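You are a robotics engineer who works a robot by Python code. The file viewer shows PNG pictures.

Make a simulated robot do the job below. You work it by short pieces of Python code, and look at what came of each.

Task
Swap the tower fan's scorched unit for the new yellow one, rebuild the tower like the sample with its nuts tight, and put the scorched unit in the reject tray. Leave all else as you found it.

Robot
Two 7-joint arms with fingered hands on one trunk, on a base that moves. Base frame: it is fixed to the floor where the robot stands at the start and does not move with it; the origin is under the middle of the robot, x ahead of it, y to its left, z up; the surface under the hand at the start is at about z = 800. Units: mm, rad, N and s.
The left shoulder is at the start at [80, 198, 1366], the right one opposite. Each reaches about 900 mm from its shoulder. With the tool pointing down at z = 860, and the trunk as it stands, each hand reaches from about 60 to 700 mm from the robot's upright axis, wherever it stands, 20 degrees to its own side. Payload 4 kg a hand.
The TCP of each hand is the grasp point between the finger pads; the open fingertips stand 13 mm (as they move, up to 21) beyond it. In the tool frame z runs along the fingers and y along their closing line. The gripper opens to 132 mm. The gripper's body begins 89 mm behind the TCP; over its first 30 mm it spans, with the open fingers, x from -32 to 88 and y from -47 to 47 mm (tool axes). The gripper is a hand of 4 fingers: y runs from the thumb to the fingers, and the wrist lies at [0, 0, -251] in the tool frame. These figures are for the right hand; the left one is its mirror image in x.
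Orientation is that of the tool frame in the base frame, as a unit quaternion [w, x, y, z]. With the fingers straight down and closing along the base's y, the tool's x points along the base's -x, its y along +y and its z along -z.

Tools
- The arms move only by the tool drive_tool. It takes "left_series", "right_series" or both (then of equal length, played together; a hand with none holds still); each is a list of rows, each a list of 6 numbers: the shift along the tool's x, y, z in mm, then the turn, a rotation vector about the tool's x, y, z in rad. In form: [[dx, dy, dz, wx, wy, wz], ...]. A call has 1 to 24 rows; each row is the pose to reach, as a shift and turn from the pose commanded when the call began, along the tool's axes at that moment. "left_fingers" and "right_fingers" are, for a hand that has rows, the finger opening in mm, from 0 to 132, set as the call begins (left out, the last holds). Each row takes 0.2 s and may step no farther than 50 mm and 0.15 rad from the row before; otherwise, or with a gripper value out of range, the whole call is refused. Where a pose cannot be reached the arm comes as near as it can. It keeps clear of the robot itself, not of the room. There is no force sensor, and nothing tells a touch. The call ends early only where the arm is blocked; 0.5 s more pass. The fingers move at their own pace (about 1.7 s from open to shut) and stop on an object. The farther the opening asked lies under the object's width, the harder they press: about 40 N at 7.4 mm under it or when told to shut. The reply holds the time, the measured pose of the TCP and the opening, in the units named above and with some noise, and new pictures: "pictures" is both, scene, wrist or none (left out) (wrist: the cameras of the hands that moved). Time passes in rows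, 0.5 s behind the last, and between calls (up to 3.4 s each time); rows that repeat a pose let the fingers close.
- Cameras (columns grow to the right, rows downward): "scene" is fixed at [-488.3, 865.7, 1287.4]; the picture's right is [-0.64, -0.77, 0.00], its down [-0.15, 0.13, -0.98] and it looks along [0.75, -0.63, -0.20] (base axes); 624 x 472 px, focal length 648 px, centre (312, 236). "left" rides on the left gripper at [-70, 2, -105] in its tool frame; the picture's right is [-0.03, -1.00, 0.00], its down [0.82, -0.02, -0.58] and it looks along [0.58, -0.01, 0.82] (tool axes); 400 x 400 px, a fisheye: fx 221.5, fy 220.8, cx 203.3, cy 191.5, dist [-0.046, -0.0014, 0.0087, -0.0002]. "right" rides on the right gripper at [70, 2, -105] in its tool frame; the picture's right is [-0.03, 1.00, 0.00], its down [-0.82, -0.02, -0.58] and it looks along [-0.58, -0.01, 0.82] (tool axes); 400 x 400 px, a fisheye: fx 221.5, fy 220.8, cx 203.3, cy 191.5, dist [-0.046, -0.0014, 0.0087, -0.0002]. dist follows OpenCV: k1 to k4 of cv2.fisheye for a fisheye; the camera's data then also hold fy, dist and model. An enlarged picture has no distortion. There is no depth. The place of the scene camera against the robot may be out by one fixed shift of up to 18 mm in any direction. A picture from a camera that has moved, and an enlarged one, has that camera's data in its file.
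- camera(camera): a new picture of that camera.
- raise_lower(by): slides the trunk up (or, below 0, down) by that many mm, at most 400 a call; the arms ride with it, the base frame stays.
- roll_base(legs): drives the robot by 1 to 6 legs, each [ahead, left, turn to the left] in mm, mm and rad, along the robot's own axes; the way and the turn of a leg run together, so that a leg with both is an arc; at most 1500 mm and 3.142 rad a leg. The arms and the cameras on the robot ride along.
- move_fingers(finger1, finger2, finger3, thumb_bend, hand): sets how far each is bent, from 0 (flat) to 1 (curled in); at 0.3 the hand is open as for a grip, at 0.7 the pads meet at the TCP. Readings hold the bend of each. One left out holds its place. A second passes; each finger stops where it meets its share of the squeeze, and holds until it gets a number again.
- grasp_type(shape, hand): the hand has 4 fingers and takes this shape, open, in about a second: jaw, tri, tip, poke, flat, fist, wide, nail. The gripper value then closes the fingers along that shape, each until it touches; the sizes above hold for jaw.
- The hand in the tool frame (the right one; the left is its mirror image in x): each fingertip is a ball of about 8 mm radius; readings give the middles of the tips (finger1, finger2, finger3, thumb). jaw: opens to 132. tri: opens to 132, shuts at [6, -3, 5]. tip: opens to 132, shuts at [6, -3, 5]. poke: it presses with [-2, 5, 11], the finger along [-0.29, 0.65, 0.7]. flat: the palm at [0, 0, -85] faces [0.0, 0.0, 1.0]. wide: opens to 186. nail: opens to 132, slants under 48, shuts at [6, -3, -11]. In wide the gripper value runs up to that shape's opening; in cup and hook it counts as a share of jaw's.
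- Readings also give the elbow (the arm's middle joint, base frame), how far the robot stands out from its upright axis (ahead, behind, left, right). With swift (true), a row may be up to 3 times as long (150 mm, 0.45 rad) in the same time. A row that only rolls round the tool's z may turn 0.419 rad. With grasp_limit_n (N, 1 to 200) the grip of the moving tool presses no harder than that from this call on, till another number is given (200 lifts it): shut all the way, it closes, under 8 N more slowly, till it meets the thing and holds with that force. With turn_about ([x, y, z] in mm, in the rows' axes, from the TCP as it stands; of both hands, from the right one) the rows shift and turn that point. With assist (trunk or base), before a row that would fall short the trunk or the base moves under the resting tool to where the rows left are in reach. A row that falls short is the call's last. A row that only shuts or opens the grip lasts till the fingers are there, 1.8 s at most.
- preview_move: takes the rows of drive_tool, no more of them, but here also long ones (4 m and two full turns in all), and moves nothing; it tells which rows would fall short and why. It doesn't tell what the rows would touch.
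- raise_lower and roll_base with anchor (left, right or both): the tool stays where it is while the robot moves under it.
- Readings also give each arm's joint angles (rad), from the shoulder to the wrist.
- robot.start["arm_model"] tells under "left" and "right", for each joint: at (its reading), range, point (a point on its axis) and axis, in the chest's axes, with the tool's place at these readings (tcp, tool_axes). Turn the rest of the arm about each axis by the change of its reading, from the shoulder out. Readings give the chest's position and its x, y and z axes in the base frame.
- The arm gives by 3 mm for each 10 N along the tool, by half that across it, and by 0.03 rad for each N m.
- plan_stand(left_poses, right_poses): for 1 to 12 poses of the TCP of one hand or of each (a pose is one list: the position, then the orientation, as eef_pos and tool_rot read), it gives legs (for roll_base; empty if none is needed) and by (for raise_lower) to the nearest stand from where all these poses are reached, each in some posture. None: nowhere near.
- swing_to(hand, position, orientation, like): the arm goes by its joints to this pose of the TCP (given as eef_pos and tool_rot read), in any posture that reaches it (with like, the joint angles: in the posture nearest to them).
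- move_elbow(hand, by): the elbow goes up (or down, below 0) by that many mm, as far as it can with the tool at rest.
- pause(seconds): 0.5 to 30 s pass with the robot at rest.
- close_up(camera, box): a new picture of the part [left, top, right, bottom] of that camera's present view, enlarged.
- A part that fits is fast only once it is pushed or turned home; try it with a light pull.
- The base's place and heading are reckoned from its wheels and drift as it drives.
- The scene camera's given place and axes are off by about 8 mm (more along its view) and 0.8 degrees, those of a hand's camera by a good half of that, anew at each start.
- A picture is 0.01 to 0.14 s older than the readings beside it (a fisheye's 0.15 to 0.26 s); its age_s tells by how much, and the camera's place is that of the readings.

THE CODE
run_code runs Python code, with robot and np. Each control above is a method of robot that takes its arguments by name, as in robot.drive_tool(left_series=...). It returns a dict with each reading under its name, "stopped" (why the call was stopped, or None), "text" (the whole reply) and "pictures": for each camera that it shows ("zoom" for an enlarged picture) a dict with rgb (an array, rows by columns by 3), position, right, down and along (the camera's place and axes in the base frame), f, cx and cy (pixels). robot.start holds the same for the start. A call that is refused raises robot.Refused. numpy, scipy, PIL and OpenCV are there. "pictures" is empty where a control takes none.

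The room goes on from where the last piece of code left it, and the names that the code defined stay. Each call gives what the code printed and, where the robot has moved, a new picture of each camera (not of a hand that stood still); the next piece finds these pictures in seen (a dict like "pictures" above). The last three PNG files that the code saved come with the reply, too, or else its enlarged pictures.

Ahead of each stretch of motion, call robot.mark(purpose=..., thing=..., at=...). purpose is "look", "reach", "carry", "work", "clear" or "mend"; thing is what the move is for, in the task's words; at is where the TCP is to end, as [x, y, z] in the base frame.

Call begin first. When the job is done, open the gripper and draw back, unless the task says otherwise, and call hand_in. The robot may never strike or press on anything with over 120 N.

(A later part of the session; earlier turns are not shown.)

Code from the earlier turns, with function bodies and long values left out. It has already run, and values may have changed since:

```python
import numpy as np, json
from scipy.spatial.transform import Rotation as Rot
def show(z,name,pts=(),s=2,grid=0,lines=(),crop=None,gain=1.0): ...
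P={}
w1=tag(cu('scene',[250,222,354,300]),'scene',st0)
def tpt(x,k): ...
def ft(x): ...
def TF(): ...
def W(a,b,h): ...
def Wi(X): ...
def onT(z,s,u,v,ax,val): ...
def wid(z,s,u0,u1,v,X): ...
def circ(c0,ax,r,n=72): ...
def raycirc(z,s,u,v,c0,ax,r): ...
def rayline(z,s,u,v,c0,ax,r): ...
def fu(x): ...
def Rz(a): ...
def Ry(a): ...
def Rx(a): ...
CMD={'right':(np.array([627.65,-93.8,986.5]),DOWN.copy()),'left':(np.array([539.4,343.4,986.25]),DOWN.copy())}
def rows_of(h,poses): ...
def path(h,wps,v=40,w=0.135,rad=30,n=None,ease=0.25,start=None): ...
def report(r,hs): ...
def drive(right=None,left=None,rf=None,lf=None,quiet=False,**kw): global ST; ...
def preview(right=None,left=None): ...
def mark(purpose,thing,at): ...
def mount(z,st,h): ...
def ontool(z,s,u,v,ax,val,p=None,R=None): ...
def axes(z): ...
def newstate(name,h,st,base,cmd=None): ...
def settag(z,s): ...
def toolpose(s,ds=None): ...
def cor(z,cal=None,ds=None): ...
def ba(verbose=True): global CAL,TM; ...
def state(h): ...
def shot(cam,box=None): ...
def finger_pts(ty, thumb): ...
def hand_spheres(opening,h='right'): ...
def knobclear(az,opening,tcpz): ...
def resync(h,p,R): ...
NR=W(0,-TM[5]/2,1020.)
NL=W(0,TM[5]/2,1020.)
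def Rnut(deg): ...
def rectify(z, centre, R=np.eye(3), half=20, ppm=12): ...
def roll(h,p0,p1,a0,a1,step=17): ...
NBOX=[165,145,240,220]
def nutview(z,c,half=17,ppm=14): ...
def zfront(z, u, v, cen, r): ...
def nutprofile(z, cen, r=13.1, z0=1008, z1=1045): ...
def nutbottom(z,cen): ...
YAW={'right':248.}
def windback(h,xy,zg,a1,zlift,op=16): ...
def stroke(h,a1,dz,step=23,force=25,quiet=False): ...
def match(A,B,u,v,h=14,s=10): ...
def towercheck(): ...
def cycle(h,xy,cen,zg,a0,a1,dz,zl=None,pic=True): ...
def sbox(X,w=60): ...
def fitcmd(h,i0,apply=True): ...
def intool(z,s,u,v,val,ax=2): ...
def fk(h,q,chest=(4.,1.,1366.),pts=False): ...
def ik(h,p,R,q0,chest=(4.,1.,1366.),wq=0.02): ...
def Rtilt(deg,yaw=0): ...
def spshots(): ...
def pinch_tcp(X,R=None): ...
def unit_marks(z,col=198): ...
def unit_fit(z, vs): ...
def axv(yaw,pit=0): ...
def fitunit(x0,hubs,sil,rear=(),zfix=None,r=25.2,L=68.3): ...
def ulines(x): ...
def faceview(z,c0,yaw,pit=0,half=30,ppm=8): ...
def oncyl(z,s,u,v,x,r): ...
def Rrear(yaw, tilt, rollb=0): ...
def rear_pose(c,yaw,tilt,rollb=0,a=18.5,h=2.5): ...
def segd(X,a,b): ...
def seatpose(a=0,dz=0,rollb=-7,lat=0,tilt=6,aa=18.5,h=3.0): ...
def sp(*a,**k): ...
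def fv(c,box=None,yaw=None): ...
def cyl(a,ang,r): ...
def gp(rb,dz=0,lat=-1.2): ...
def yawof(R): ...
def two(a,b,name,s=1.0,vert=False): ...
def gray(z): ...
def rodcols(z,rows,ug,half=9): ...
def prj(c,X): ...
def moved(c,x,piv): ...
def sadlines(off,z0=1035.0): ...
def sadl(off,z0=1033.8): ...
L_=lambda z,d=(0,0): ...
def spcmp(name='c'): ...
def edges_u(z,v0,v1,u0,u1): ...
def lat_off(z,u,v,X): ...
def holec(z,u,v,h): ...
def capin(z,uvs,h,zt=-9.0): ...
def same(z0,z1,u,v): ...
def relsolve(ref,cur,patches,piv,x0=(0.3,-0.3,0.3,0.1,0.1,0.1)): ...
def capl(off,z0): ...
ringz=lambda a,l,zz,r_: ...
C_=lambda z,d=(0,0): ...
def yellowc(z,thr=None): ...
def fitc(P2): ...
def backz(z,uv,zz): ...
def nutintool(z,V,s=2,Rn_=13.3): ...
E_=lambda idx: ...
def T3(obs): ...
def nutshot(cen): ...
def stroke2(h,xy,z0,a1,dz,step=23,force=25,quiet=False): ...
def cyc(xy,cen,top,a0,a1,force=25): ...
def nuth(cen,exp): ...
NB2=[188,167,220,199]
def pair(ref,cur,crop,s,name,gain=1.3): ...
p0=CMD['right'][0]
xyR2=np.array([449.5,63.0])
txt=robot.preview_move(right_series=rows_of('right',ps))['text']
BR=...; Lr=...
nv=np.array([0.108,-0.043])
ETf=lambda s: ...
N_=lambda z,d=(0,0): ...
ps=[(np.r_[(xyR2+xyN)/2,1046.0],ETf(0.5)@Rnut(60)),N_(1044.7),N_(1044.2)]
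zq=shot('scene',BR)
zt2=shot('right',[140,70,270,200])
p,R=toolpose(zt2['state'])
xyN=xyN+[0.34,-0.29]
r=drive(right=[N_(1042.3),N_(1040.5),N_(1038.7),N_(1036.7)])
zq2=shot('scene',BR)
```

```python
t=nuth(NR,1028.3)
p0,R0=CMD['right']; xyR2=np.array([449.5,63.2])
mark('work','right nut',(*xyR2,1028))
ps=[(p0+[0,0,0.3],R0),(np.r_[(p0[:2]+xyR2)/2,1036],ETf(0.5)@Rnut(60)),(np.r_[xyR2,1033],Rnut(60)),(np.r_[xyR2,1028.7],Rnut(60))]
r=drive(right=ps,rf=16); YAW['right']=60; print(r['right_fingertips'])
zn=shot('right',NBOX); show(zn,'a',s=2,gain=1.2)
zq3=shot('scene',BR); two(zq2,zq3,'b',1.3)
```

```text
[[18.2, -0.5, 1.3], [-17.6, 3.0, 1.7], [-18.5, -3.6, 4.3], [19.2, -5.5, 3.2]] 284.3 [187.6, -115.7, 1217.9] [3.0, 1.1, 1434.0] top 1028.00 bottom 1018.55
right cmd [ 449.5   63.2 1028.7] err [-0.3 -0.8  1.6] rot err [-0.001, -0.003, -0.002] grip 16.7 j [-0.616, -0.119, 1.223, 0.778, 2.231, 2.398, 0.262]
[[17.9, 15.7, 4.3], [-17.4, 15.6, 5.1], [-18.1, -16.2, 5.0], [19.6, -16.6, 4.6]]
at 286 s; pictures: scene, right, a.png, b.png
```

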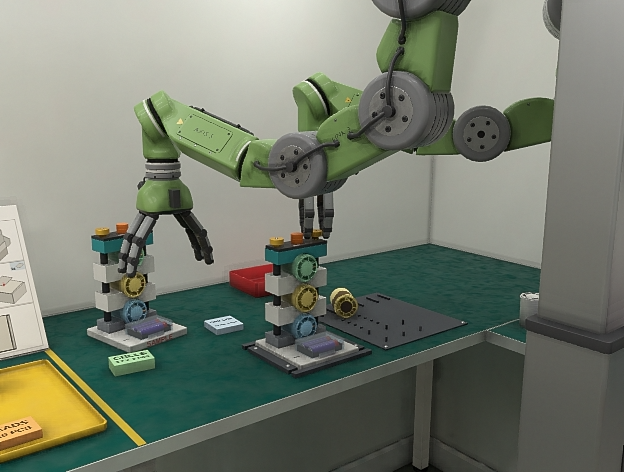

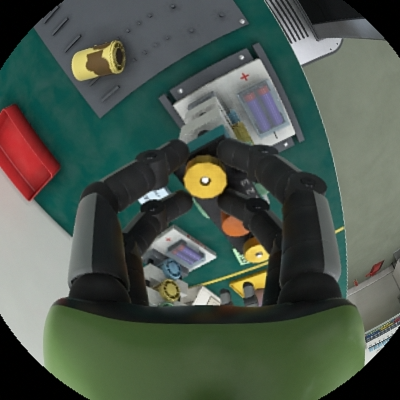

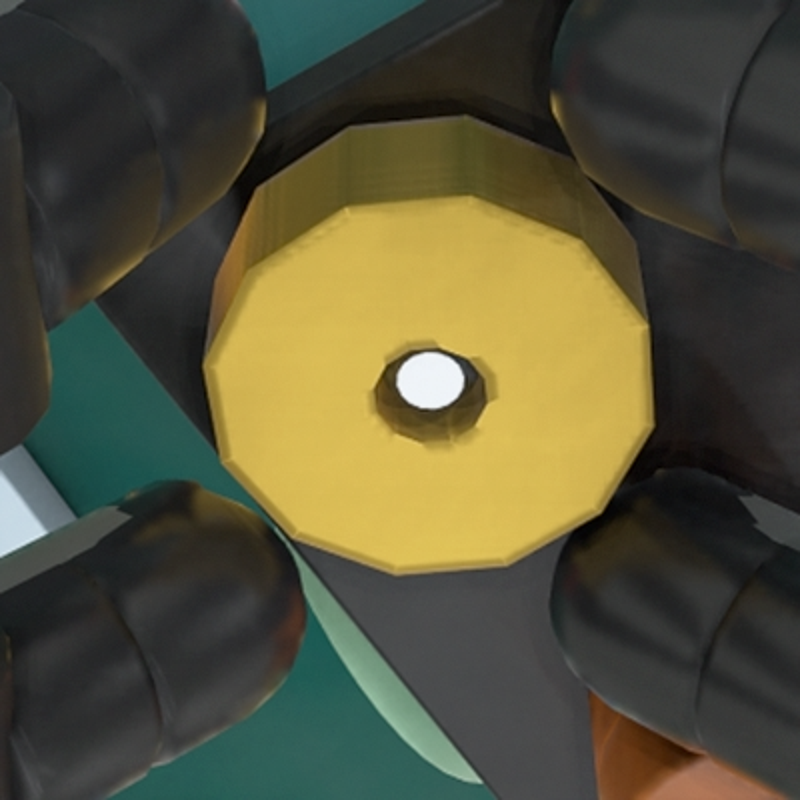

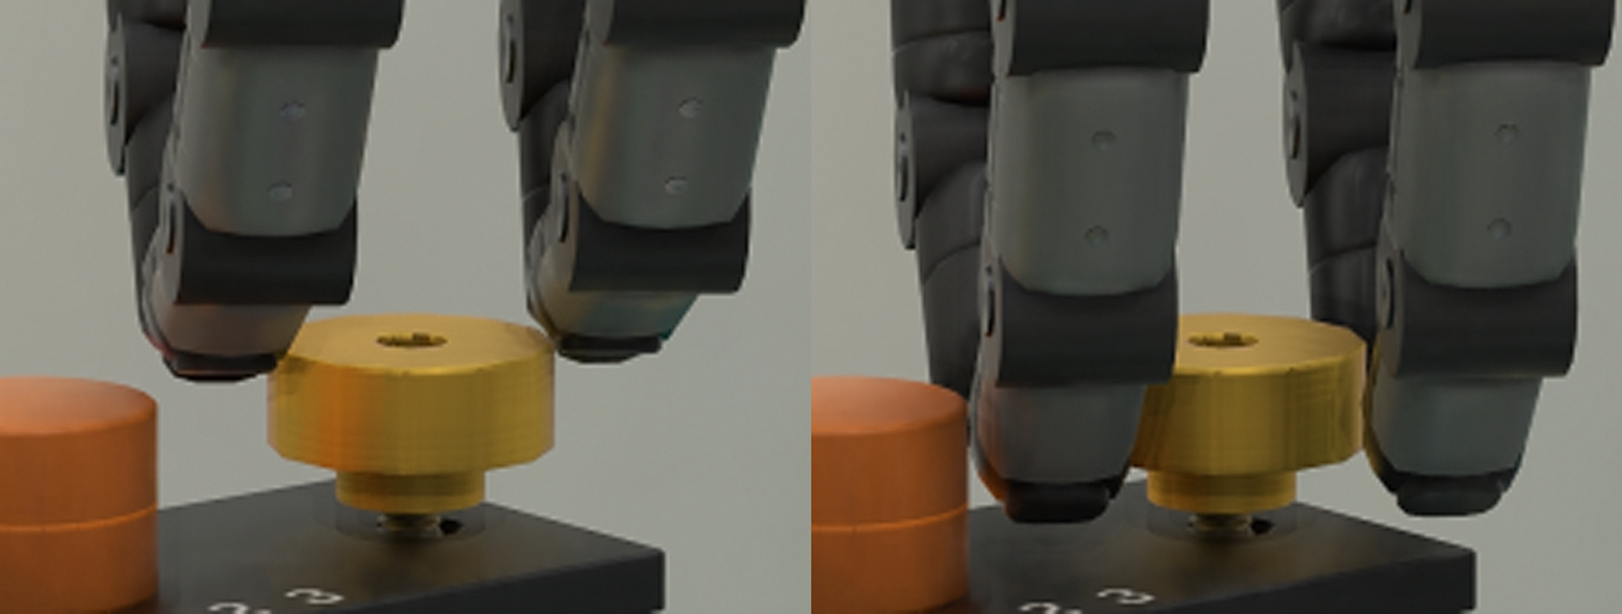

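```python
xyR2=np.array([449.4,63.4])
mark('work','right nut',(*xyR2,1026.5))
r=stroke2('right',xyR2,1028.2,-103,-0.6); t=nuth(NR,1027.55)
if abs(t-1027.55)<0.25:
    t=cyc(xyR2,NR,t-0.3,238,-103)
zq4=shot('scene',BR); two(zq3,zq4,'b',1.3)
A,B,C=towercheck()
```

```text
right cmd [ 449.4   63.4 1027.6] err [ 1.1 -0.5 -0.3] rot err [-0.002, -0.004, -0.004] grip 0.1 j [-0.616, 0.101, 0.679, 1.271, 1.894, 2.805, 2.773]
[[18.0, 2.0, 4.2], [-18.2, 4.0, 5.1], [-17.9, -1.5, 3.1], [19.3, -3.6, 4.6]] 289.5 [210.1, -105.7, 1174.7] [3.7, 1.3, 1434.0] top 1027.60 bottom 1018.00
wound [-0.614, -0.178, 1.515, 0.431, 2.367, 2.199, -2.721] [198.0, -115.3, 1257.0] [3.0, 2.1, 1426.7]
right cmd [ 449.4   63.4 1026.8] err [ 0.8 -1.6 -1. ] rot err [-0.004, -0.001, 0.003] grip 0.0 j [-0.618, 0.133, 0.613, 1.323, 1.819, 2.883, 2.695]
[[18.0, 2.8, 1.0], [-18.1, 3.2, 3.6], [-17.7, -3.2, 3.3], [18.6, -3.3, 3.4]] 297.7 [211.3, -100.7, 1160.9] [4.2, 2.3, 1428.9] top 1026.65 bottom 1017.20
cap nl top  right  1.46 up -0.04  q 0.88
cap nl bot  right  0.06 up -0.01  q 0.99
cap nr      right  0.96 up  0.84  q 0.98
rod R tip   right  0.86 up  2.43  q 0.19
green       right  0.54 up  0.19  q 0.90
upper nl    right  0.45 up -0.19  q 0.94
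upper nr    right  0.58 up  0.57  q 0.94
mid unit    right  1.54 up -0.36  q 0.89
lower nl    right  0.60 up -0.28  q 0.95
blue        right  0.23 up -0.06  q 0.91
grey nl     right -0.04 up  0.00  q 0.98
base fl     right  0.49 up  0.08  q 0.97
base nl     right  0.01 up -0.03  q 1.00
base nr     right  0.17 up  0.00  q 0.97
jig         right -0.03 up  0.02  q 0.99
at 298 s; pictures: scene, right, b.png
```

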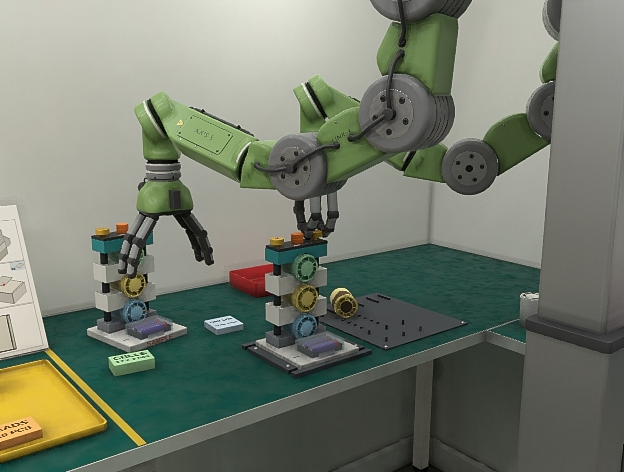

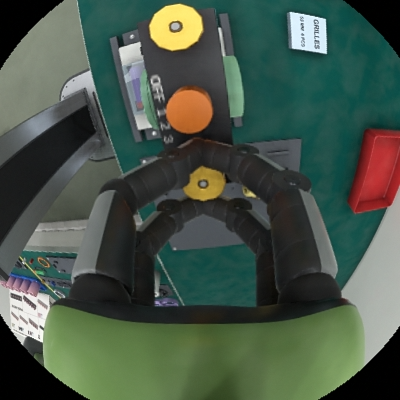

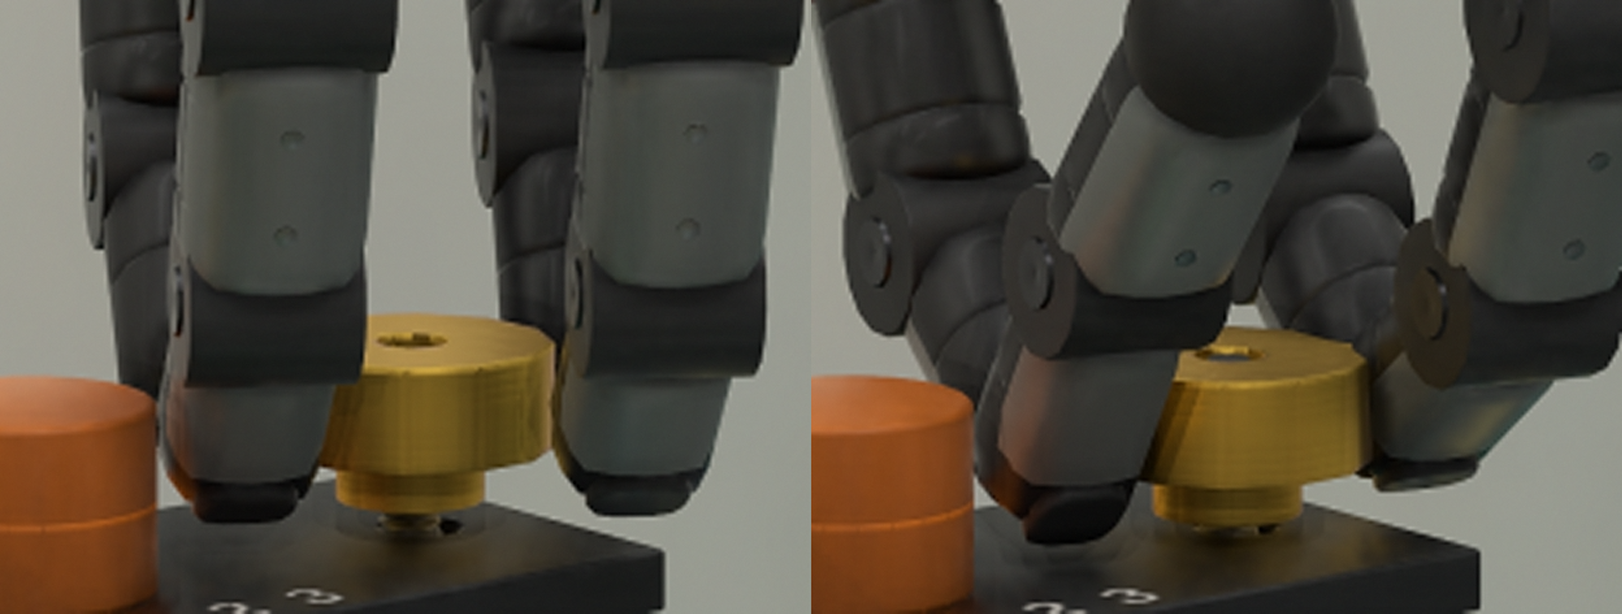

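```python
xyR2=np.array([449.4,63.9])
mark('work','right nut',(*xyR2,1025.3))
t=cyc(xyR2,NR,1026.75,238,-102)
if abs(t-1025.7)<0.25:
    t=cyc(xyR2,NR,t+0.3,238,-102)
zq5=shot('scene',BR); two(zq4,zq5,'b',1.3)
A,B,C=towercheck()
```

```text
wound [-0.614, -0.182, 1.532, 0.405, 2.382, 2.176, -2.7] [194.7, -117.0, 1259.1] [2.8, 0.5, 1424.8]
right cmd [ 449.4    63.9  1026.26] err [-1.   -1.3   0.04] rot err [0.002, -0.003, -0.003] grip 0.0 j [-0.616, 0.133, 0.611, 1.328, 1.829, 2.878, 2.688]
[[18.0, 4.9, 4.4], [-17.1, 3.2, 2.7], [-18.3, -4.8, 3.2], [18.4, -4.1, 3.6]] 307.0 [210.7, -100.6, 1162.8] [3.2, 0.6, 1429.6] top 1025.75 bottom 1016.25
wound [-0.614, -0.175, 1.513, 0.417, 2.372, 2.189, -2.714] [196.8, -115.2, 1258.1] [1.8, 0.7, 1427.6]
right cmd [ 449.4    63.9  1025.56] err [ 0.4  -1.5  -0.66] rot err [0.004, -0.005, -0.004] grip 0.0 j [-0.616, 0.136, 0.6, 1.335, 1.831, 2.876, 2.691]
[[18.3, 1.2, 3.3], [-18.3, 4.2, 4.1], [-18.5, -1.5, 3.0], [19.3, -2.7, 5.2]] 315.7 [212.1, -102.6, 1163.9] [3.2, 0.9, 1430.3] top 1024.85 bottom 1015.35
cap nl top  right  1.09 up -0.05  q 0.89
cap nl bot  right  0.01 up  0.01  q 0.99
cap nr      right  0.66 up  0.39  q 0.99
rod R tip   right  0.62 up  0.03  q 0.24
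green       right  0.30 up  0.04  q 0.93
upper nl    right  0.42 up -0.21  q 0.94
upper nr    right  0.62 up  0.30  q 0.96
mid unit    right  1.43 up -0.39  q 0.84
lower nl    right  0.56 up -0.28  q 0.94
blue        right  0.08 up -0.07  q 0.93
grey nl     right -0.09 up -0.00  q 0.97
base fl     right  0.41 up  0.08  q 0.98
base nl     right  0.05 up -0.04  q 1.00
base nr     right  0.18 up  0.02  q 0.98
jig         right -0.01 up  0.01  q 0.99
at 316 s; pictures: scene, b.png
```

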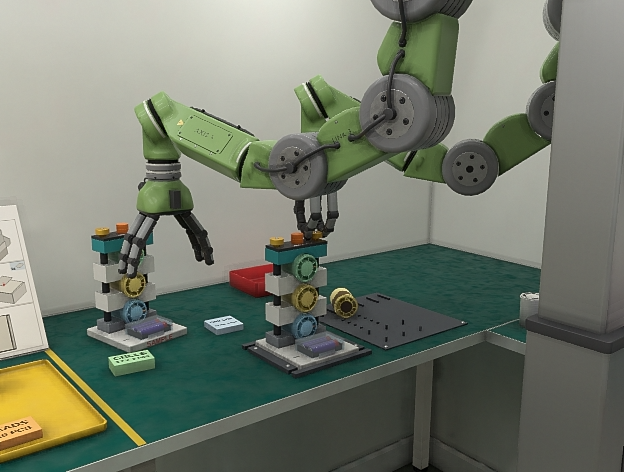

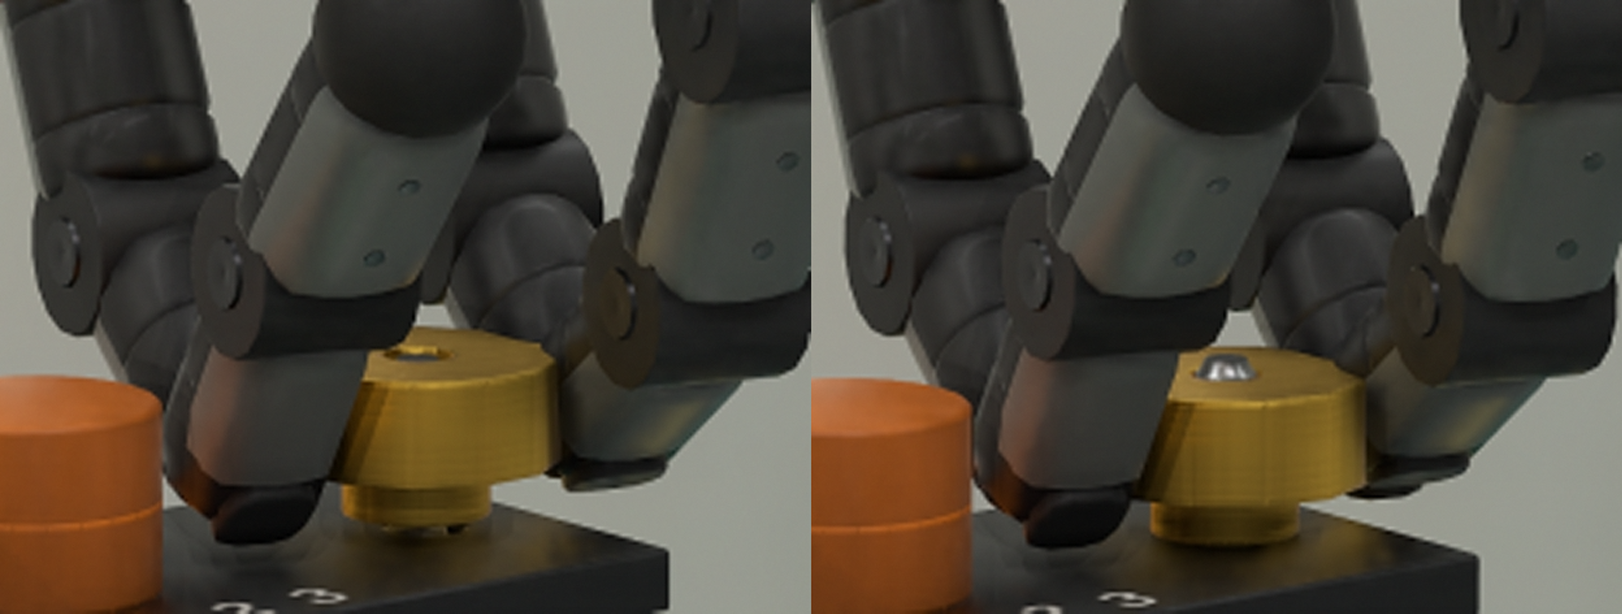

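```python
xyR2=np.array([449.7,64.0])
mark('work','right nut',(*xyR2,1025.3))
r=windback('right',xyR2,1025.9,118,1033.7); report(r,['right'])
za=shot('right',NB2)
r=stroke('right',-60,-0.45,step=20,force=45); nuth(NR,1024.3)
zb=shot('right',NB2); two(za,zb,'a',1.6)
A,B,C=towercheck()
```

```text
right cmd [ 449.7   64.  1025.9] err [ 0.7 -0.2  0.3] rot err [0.003, 0.001, 0.001] grip 15.0 j [-0.614, -0.138, 1.299, 0.689, 2.276, 2.339, -0.714]
right cmd [ 449.7    64.   1025.45] err [ 1.1  -0.1   0.25] rot err [-0.002, -0.003, -0.002] grip 0.0 j [-0.618, 0.096, 0.7, 1.251, 1.904, 2.793, 2.033]
[[17.9, 3.3, 3.6], [-18.1, 6.8, 4.8], [-17.6, -0.7, 2.3], [18.6, -2.1, 3.9]] 321.9 [212.0, -103.9, 1169.2] [4.2, 1.7, 1429.4] top 1023.05 bottom 1015.55
cap nl top  right  0.60 up  0.01  q 0.88
cap nl bot  right -0.12 up  0.03  q 0.98
cap nr      right  0.58 up  0.04  q 0.99
rod R tip   right  0.59 up  1.01  q 0.15
green       right  0.23 up -0.10  q 0.92
upper nl    right  0.27 up -0.23  q 0.93
upper nr    right  0.43 up  0.01  q 0.96
mid unit    right  1.24 up -0.57  q 0.88
lower nl    right  0.18 up -0.27  q 0.92
blue        right -0.04 up -0.10  q 0.92
grey nl     right -0.33 up -0.00  q 0.98
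base fl     right  0.24 up  0.14  q 0.97
base nl     right -0.03 up -0.04  q 1.00
base nr     right  0.06 up -0.01  q 0.99
jig         right -0.01 up  0.01  q 0.99
at 322 s; pictures: scene, right, a.png
```

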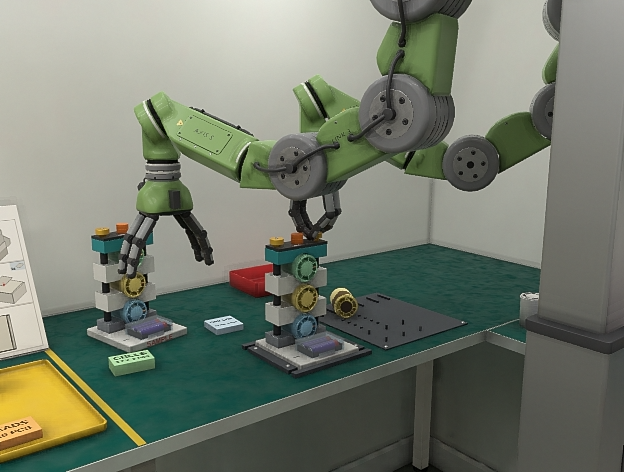

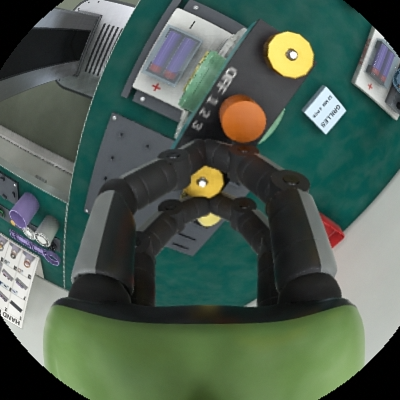

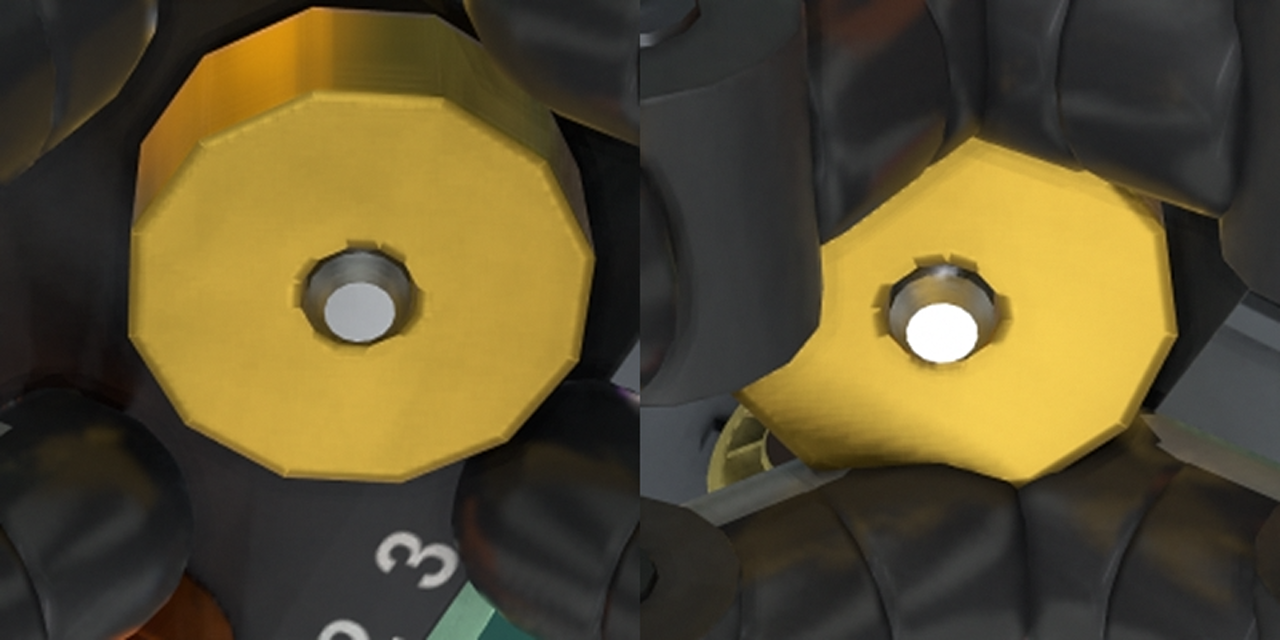

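```python
r=stroke('right',-102,-0.05,step=10,force=45); nuth(NR,1024.3)
zc_=shot('right',NB2); two(zb,zc_,'b',1.6)
p0=CMD['right'][0]
mark('clear','right nut',(*xyR2,1047))
ps=[(p0+[0,0,0.5],Rnut(-102)),(p0+[0,0,4],Rnut(-101)),(p0+[1,-1,13],Rnut(-97)),(p0+[2,-3,22],Rnut(-90))]
r=drive(right=ps,rf=17); YAW['right']=-90; print(r['right_fingertips'])
nuth(NR,1024.2); nuth(NL,1024.2)
A,B,C=towercheck()
pair(w1,A,(330,45,470,165),6,'a')
for nm,uv,h in (('R tip',(391,62),6),('R nut front top',(391,74),5),('R nut left bot',(353,98),7),('R nut right bot',(430,98),7),('L tip',(159,97),6),('L nut front top',(160,110),5),('L nut left bot',(118,134),7),('L nut right bot',(200,134),7)):
    d,q_=match(w1,A,*uv,h=h,s=5); print(nm,'right %.2f up %.2f q %.2f'%(d[0]/3.2,-d[1]/3.2,q_))
two(w1,A,'c',1.3)
```

```text
right cmd [ 449.7   64.  1025.4] err [ 1.4 -2.3  0.8] rot err [-0.002, -0.001, 0.001] grip 0.0 j [-0.616, 0.141, 0.6, 1.326, 1.822, 2.883, 2.677]
[[18.0, 2.7, 2.0], [-18.1, 6.8, 4.8], [-17.5, -0.4, 2.1], [19.2, -1.8, 2.8]] 323.7 [213.8, -103.2, 1161.5] [2.5, 0.9, 1428.7] top 1024.30 bottom 1014.80
right cmd [ 451.7   61.  1047.4] err [-1.1 -0.9  1.1] rot err [0.0, 0.0, 0.005] grip 17.9 j [-0.607, 0.049, 0.859, 1.161, 1.826, 2.882, 2.459]
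[[18.0, 17.1, 4.9], [-17.0, 16.1, 5.4], [-17.9, -17.5, 5.1], [18.6, -17.3, 4.7]]
[[18.0, 17.1, 4.9], [-17.0, 16.1, 5.4], [-17.9, -17.5, 5.1], [18.6, -17.3, 4.7]] 325.5 [213.0, -106.7, 1186.3] [3.3, 2.6, 1429.7] top 1024.20 bottom 1014.70
[[18.0, 17.1, 4.9], [-17.0, 16.1, 5.4], [-17.9, -17.5, 5.1], [18.6, -17.3, 4.7]] 325.5 [213.0, -106.7, 1186.3] [3.3, 2.6, 1429.7] top 1024.25 bottom 1014.75
cap nl top  right  0.70 up -0.11  q 0.87
cap nl bot  right -0.78 up -0.10  q 0.98
cap nr      right  0.30 up -0.29  q 1.00
rod R tip   right  0.17 up -0.11  q 0.29
green       right -0.07 up -0.30  q 0.97
upper nl    right -0.25 up -0.33  q 0.95
upper nr    right  0.31 up -0.32  q 0.98
mid unit    right  0.93 up -0.83  q 0.82
lower nl    right -0.14 up -0.44  q 0.92
blue        right -0.32 up -0.34  q 0.95
grey nl     right -0.55 up -0.22  q 0.92
base fl     right  0.13 up -0.07  q 0.99
base nl     right -0.39 up -0.24  q 0.99
base nr     right -0.17 up -0.17  q 0.94
jig         right -0.01 up  0.01  q 1.00
R tip right 0.20 up -0.20 q 0.58
R nut front top right 1.56 up 0.14 q 0.86
R nut left bot right 0.52 up -0.09 q 0.91
R nut right bot right 0.61 up 0.31 q 0.95
L tip right -0.06 up -0.04 q 0.93
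L nut front top right -0.60 up -0.00 q 0.93
L nut left bot right 0.42 up -0.10 q 0.93
L nut right bot right -0.30 up 0.07 q 0.95
at 326 s; pictures: scene, right, b.png, a.png, c.png
```

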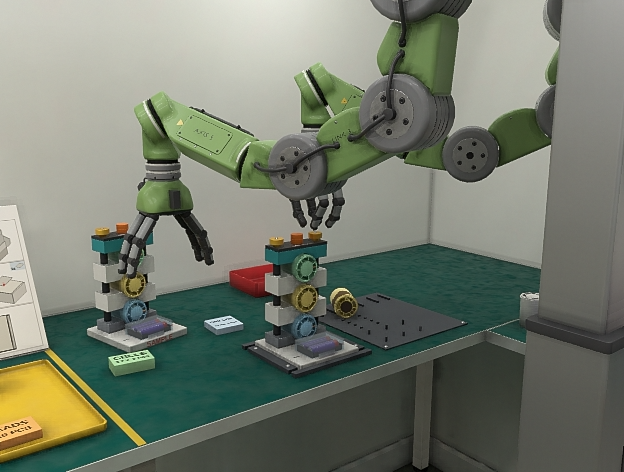

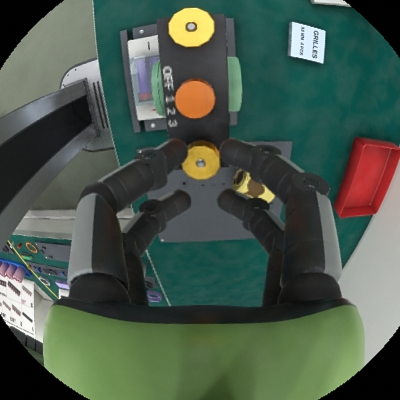

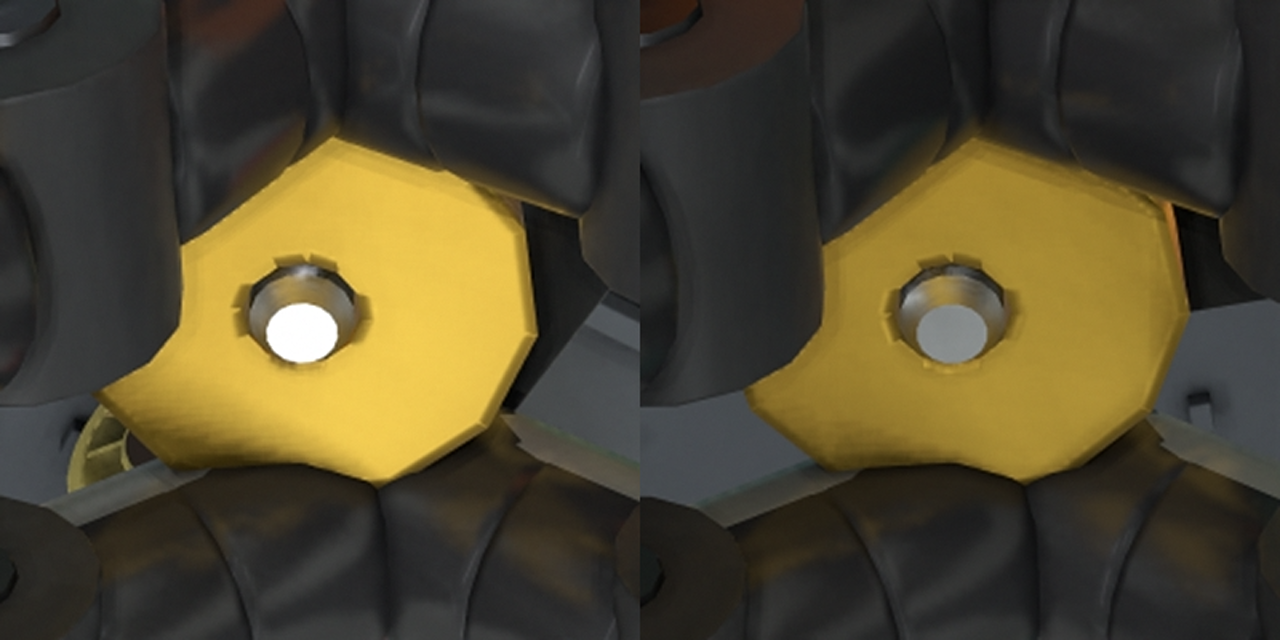

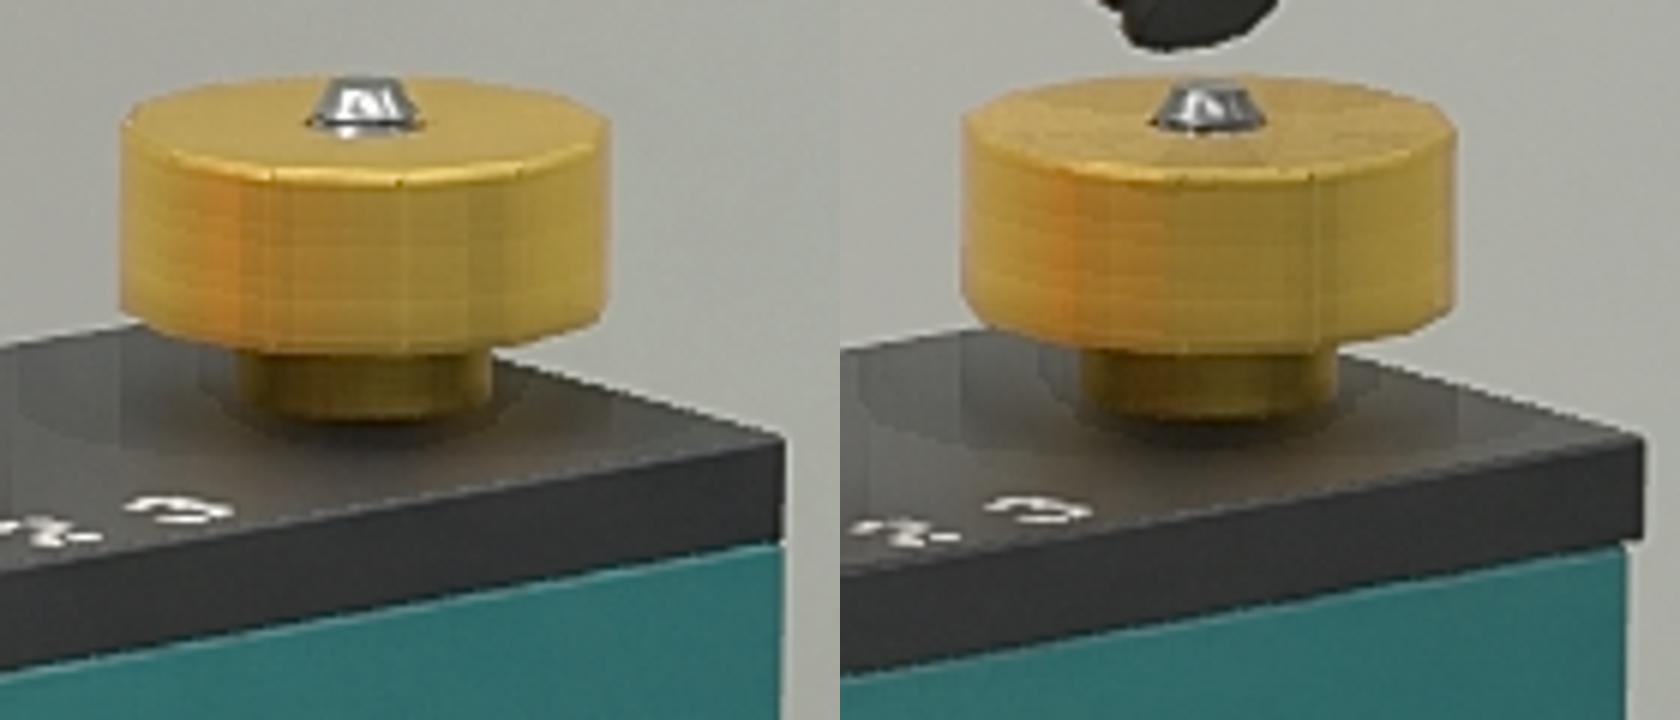

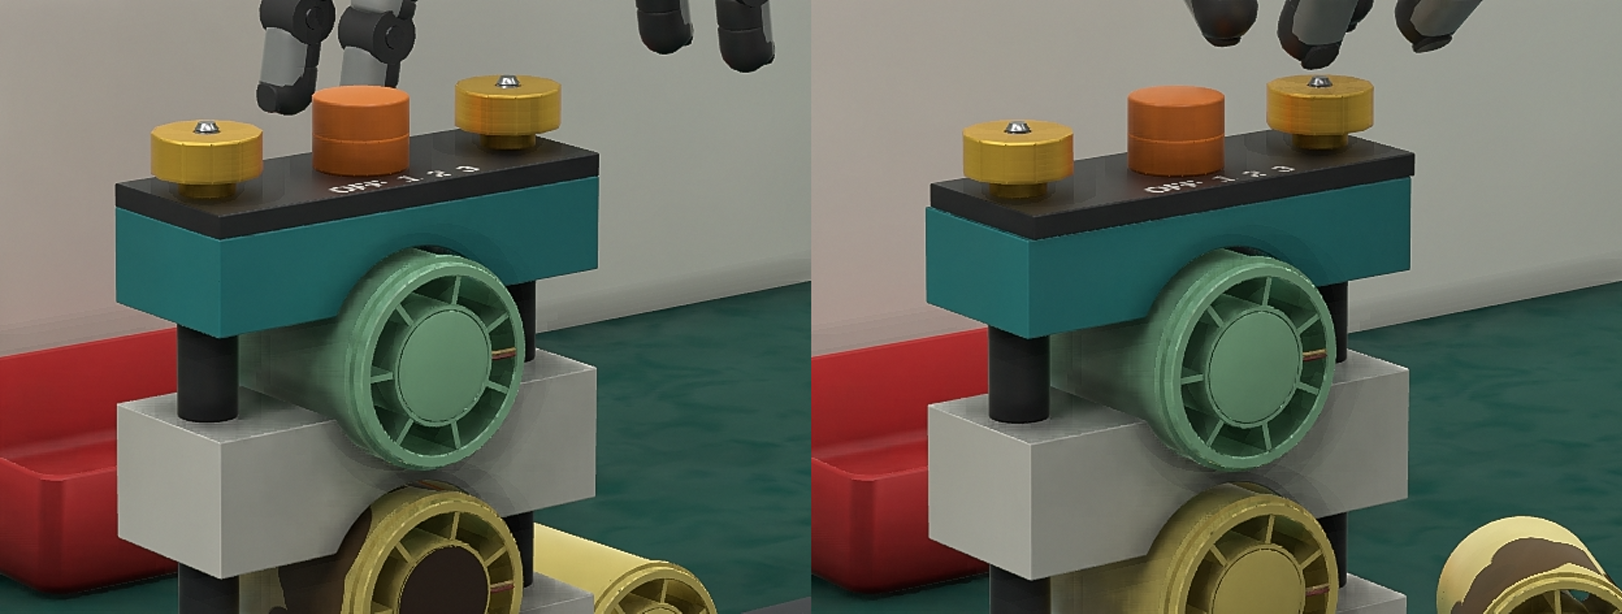

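```python
xyR2=np.array([449.4,64.2])
mark('work','right nut',(*xyR2,1025.3))
p0=CMD['right'][0]; a0=-90; a1=62
n=8; ang=a0+(a1-a0)*np.array([0.06,0.2,0.35,0.5,0.65,0.8,0.93,1.0]); zz_=[1044,1039,1035.5,1034,1034,1034,1033,1030]
ps=[(np.r_[p0[:2]+(xyR2-p0[:2])*min(1,(i+1)/3),z_],Rnut(a)) for i,(a,z_) in enumerate(zip(ang,zz_))]
print(np.round(np.diff(np.r_[a0,ang]),1))
ps+=[(np.r_[xyR2,1025.7],Rnut(a1))]
try:
    r=drive(right=ps,rf=16); YAW['right']=a1
    za=shot('right',NB2)
    r=stroke('right',-8,-0.2,step=14,force=45)
    zb=shot('right',NB2); two(za,zb,'a',1.6); nuth(NR,1024.1)
    A,B,C=towercheck()
except robot.Refused as e: print('refused',e)
```

```text
[ 9.1 21.3 22.8 22.8 22.8 22.8 19.8 10.6]
refused row 1 steps farther than a row can; nothing moved
at 326 s; pictures: scene
```

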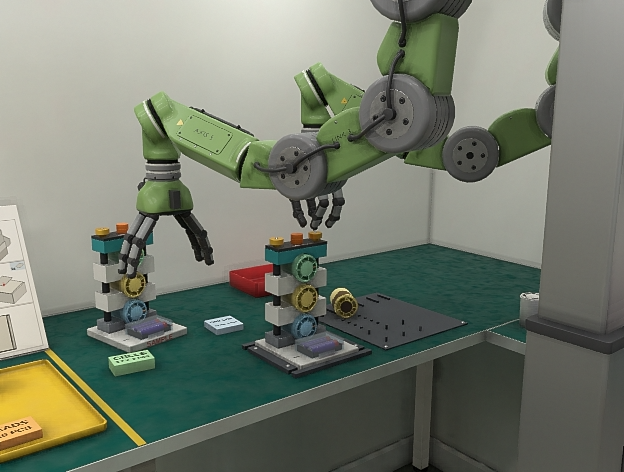

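```python
r=windback('right',xyR2,1025.7,62,1034); report(r,['right'])
za=shot('right',NB2)
r=stroke('right',-8,-0.2,step=14,force=45)
zb=shot('right',NB2); two(za,zb,'a',1.6); nuth(NR,1024.1)
A,B,C=towercheck()
```

```text
right cmd [ 449.4   64.2 1025.7] err [-0.1 -0.4  0.6] rot err [0.003, -0.001, -0.0] grip 14.7 j [-0.616, -0.094, 1.169, 0.826, 2.206, 2.436, 0.197]
right cmd [ 449.4   64.2 1025.5] err [-0.4 -0.5  0.8] rot err [0.002, 0.002, 0.004] grip 0.0 j [-0.616, -0.003, 0.932, 1.051, 2.072, 2.609, 1.285]
[[17.4, 3.4, 4.2], [-18.4, 7.1, 4.3], [-17.7, -1.8, 4.2], [18.2, -3.0, 3.7]] 330.3 [207.3, -108.3, 1191.5] [3.4, 2.8, 1429.6] top 1024.95 bottom 1014.55
cap nl top  right  0.38 up -0.08  q 0.88
cap nl bot  right -0.66 up -0.02  q 0.99
cap nr      right  0.24 up -0.25  q 0.98
rod R tip   right  0.09 up -3.23  q 0.13
green       right -0.12 up -0.31  q 0.93
upper nl    right -0.24 up -0.30  q 0.95
upper nr    right  0.17 up -0.35  q 0.96
mid unit    right  0.91 up -0.75  q 0.82
lower nl    right -0.21 up -0.33  q 0.92
blue        right -0.37 up -0.31  q 0.91
grey nl     right -0.66 up -0.14  q 0.90
base fl     right  0.05 up -0.02  q 1.00
base nl     right -0.46 up -0.16  q 0.99
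base nr     right -0.20 up -0.16  q 0.94
jig         right -0.01 up  0.00  q 1.00
at 330 s; pictures: scene, right, a.png
```

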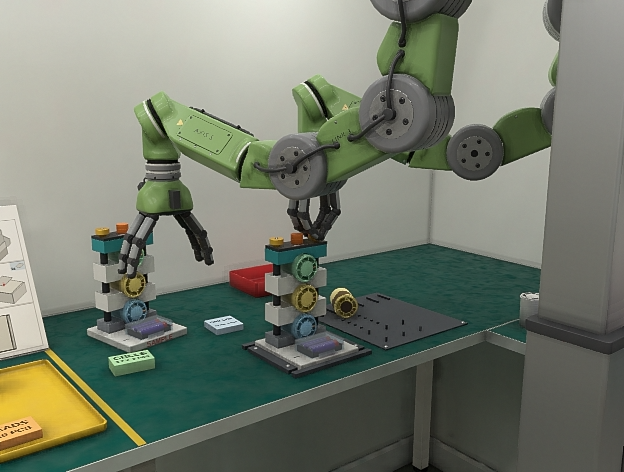

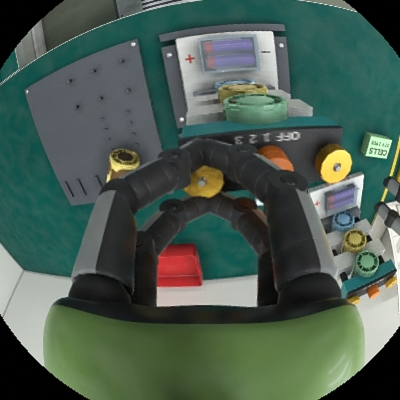

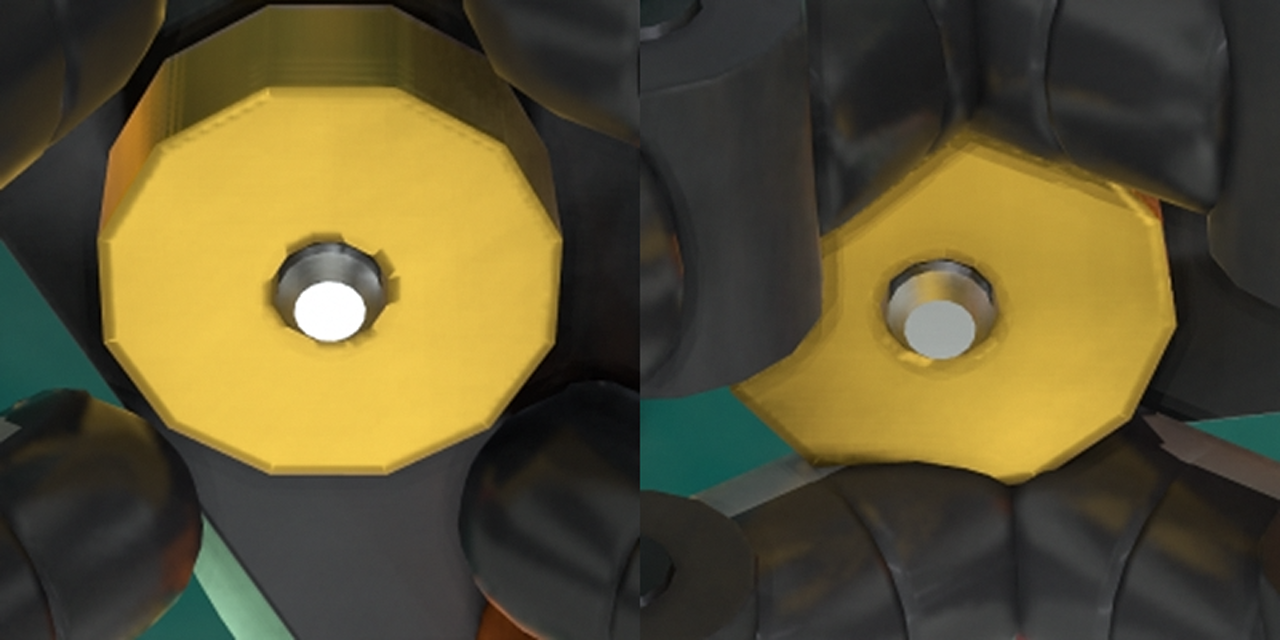

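```python
def nutphase(z,V,s=1.6):
    p,R=toolpose(z['state']); Q=np.array([intool(z,s,u,v,0.5) for u,v in V[1:]]); c=np.array(intool(z,s,*V[0],0.5))
    B_=(Q-c)@R.T; a=np.degrees(np.arctan2(B_[:,1],B_[:,0])); return np.round(np.mod(a,30),1)
print('open',nutphase(za,[(331,292),(270,88),(397,88),(502,143),(561,243),(554,343),(490,427),(387,473),(270,473),(168,427),(105,341),(99,241),(160,142)]))
print('after 70',nutphase(zb,[(942-640,311),(1175-640,325),(1130-640,417),(815-640,466),(733-640,388)]))
r=stroke('right',-60,-0.03,step=13,force=45)
zc_=shot('right',NB2); show(zc_,'a',s=1.6)
A,B,C=towercheck()
```

```text
open [13.1 13.8 15.  13.1 13.7 13.7 13.6 13.2 13.5 13.3 14.2 12.7]
after 70 [14.9 14.9 14.4 12.8]
right cmd [ 449.4    64.2  1025.47] err [ 1.   -1.3  -0.67] rot err [-0.003, -0.001, 0.005] grip 0.0 j [-0.618, 0.077, 0.744, 1.215, 1.937, 2.759, 2.059]
cap nl top  right  0.31 up -0.04  q 0.88
cap nl bot  right -0.78 up -0.01  q 0.99
cap nr      right  0.03 up -0.33  q 1.00
rod R tip   right  0.96 up  0.39  q 0.13
green       right -0.29 up -0.34  q 0.94
upper nl    right -0.33 up -0.28  q 0.94
upper nr    right -0.01 up -0.34  q 0.96
mid unit    right  0.76 up -0.84  q 0.78
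lower nl    right -0.35 up -0.33  q 0.95
blue        right -0.46 up -0.30  q 0.88
grey nl     right -0.77 up -0.12  q 0.91
base fl     right -0.03 up  0.03  q 0.99
base nl     right -0.70 up -0.13  q 0.99
base nr     right -0.28 up -0.16  q 0.93
jig         right -0.02 up  0.01  q 0.99
at 332 s; pictures: scene, right, a.png
```

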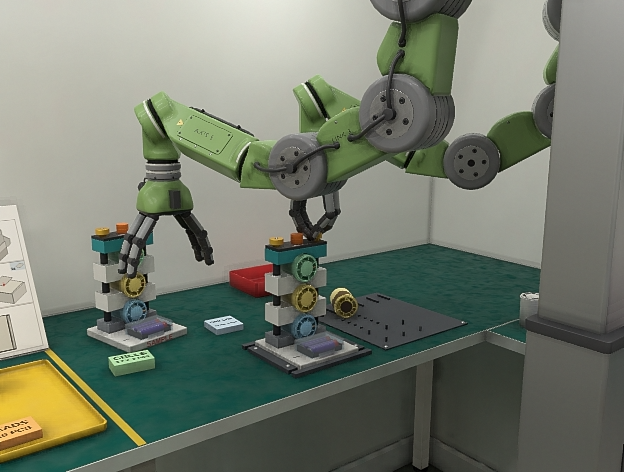

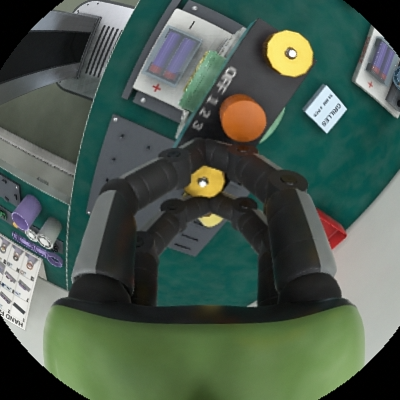

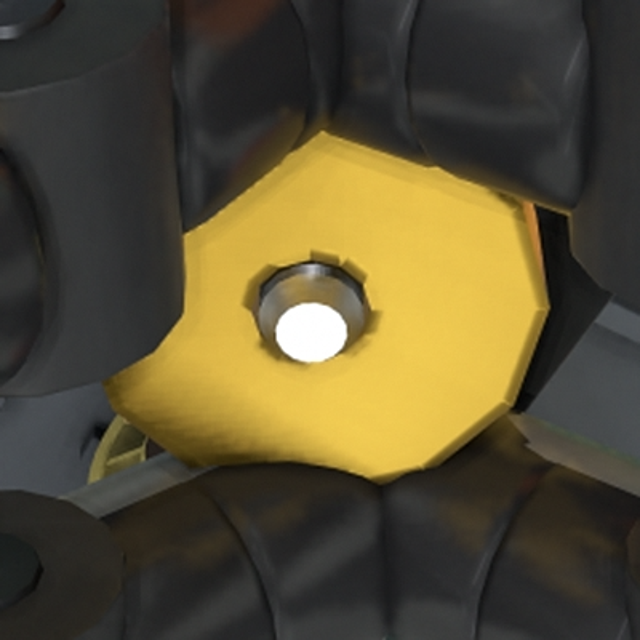

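```python
p0=CMD['right'][0]
mark('clear','right nut',(452,58,1048))
ps=[(p0+[0,0,0.7],Rnut(-60)),(p0+[0,0,5],Rnut(-60)),(p0+[1,-1,14],Rnut(-58)),(p0+[3,-6,23],Rnut(-53))]
r=drive(right=ps,rf=16); YAW['right']=-53; print(r['right_fingertips'])
nuth(NR,1024.2); nuth(NL,1024.2)
A,B,C=towercheck()
pair(w1,A,(330,45,470,165),6,'a'); pair(w1,A,(80,80,220,200),6,'b')
for nm,uv,h in (('R tip',(391,62),6),('R nut front top',(391,74),5),('R nut left bot',(353,98),7),('R nut right bot',(430,98),7),('L tip',(159,97),6),('L nut front top',(160,110),5),('L nut left bot',(118,134),7),('L nut right bot',(200,134),7)):
    d,q_=match(w1,A,*uv,h=h,s=5); print(nm,'right %.2f up %.2f q %.2f'%(d[0]/3.2,-d[1]/3.2,q_))
zr=shot('right'); show(zr,'c',s=2.4)
```

```text
right cmd [ 452.4    58.2  1048.47] err [ 0.4  -0.2   1.83] rot err [-0.0, -0.004, 0.004] grip 16.5 j [-0.602, 0.026, 0.909, 1.124, 1.883, 2.822, 1.866]
[[17.7, 16.0, 5.4], [-18.9, 16.3, 4.8], [-18.2, -15.9, 5.1], [18.0, -15.8, 4.3]]
[[17.7, 16.0, 5.4], [-18.9, 16.3, 4.8], [-18.2, -15.9, 5.1], [18.0, -15.8, 4.3]] 333.9 [211.9, -104.7, 1190.3] [3.6, 1.6, 1429.4] top 1024.00 bottom 1014.50
[[17.7, 16.0, 5.4], [-18.9, 16.3, 4.8], [-18.2, -15.9, 5.1], [18.0, -15.8, 4.3]] 333.9 [211.9, -104.7, 1190.3] [3.6, 1.6, 1429.4] top 1024.30 bottom 1014.80
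cap nl top  right  0.36 up -0.07  q 0.87
cap nl bot  right -0.81 up  0.01  q 0.99
cap nr      right  0.05 up -0.35  q 0.99
rod R tip   right  0.15 up -0.07  q 0.58
green       right -0.28 up -0.33  q 0.94
upper nl    right -0.33 up -0.26  q 0.93
upper nr    right  0.04 up -0.32  q 0.98
mid unit    right  0.85 up -0.73  q 0.80
lower nl    right -0.32 up -0.31  q 0.95
blue        right -0.46 up -0.30  q 0.88
grey nl     right -0.73 up -0.10  q 0.92
base fl     right -0.03 up  0.03  q 0.99
base nl     right -0.66 up -0.16  q 0.99
base nr     right -0.29 up -0.16  q 0.93
jig         right -0.02 up  0.00  q 0.99
R tip right 0.14 up -0.08 q 0.52
R nut front top right -0.84 up -0.03 q 0.96
R nut left bot right 0.07 up -0.28 q 0.95
R nut right bot right 0.21 up 0.04 q 0.97
L tip right -0.23 up 0.02 q 0.94
L nut front top right -1.31 up 0.04 q 0.90
L nut left bot right 0.20 up -0.05 q 0.94
L nut right bot right -1.09 up -0.25 q 0.96
at 334 s; pictures: scene, right, a.png, b.png, c.png
```

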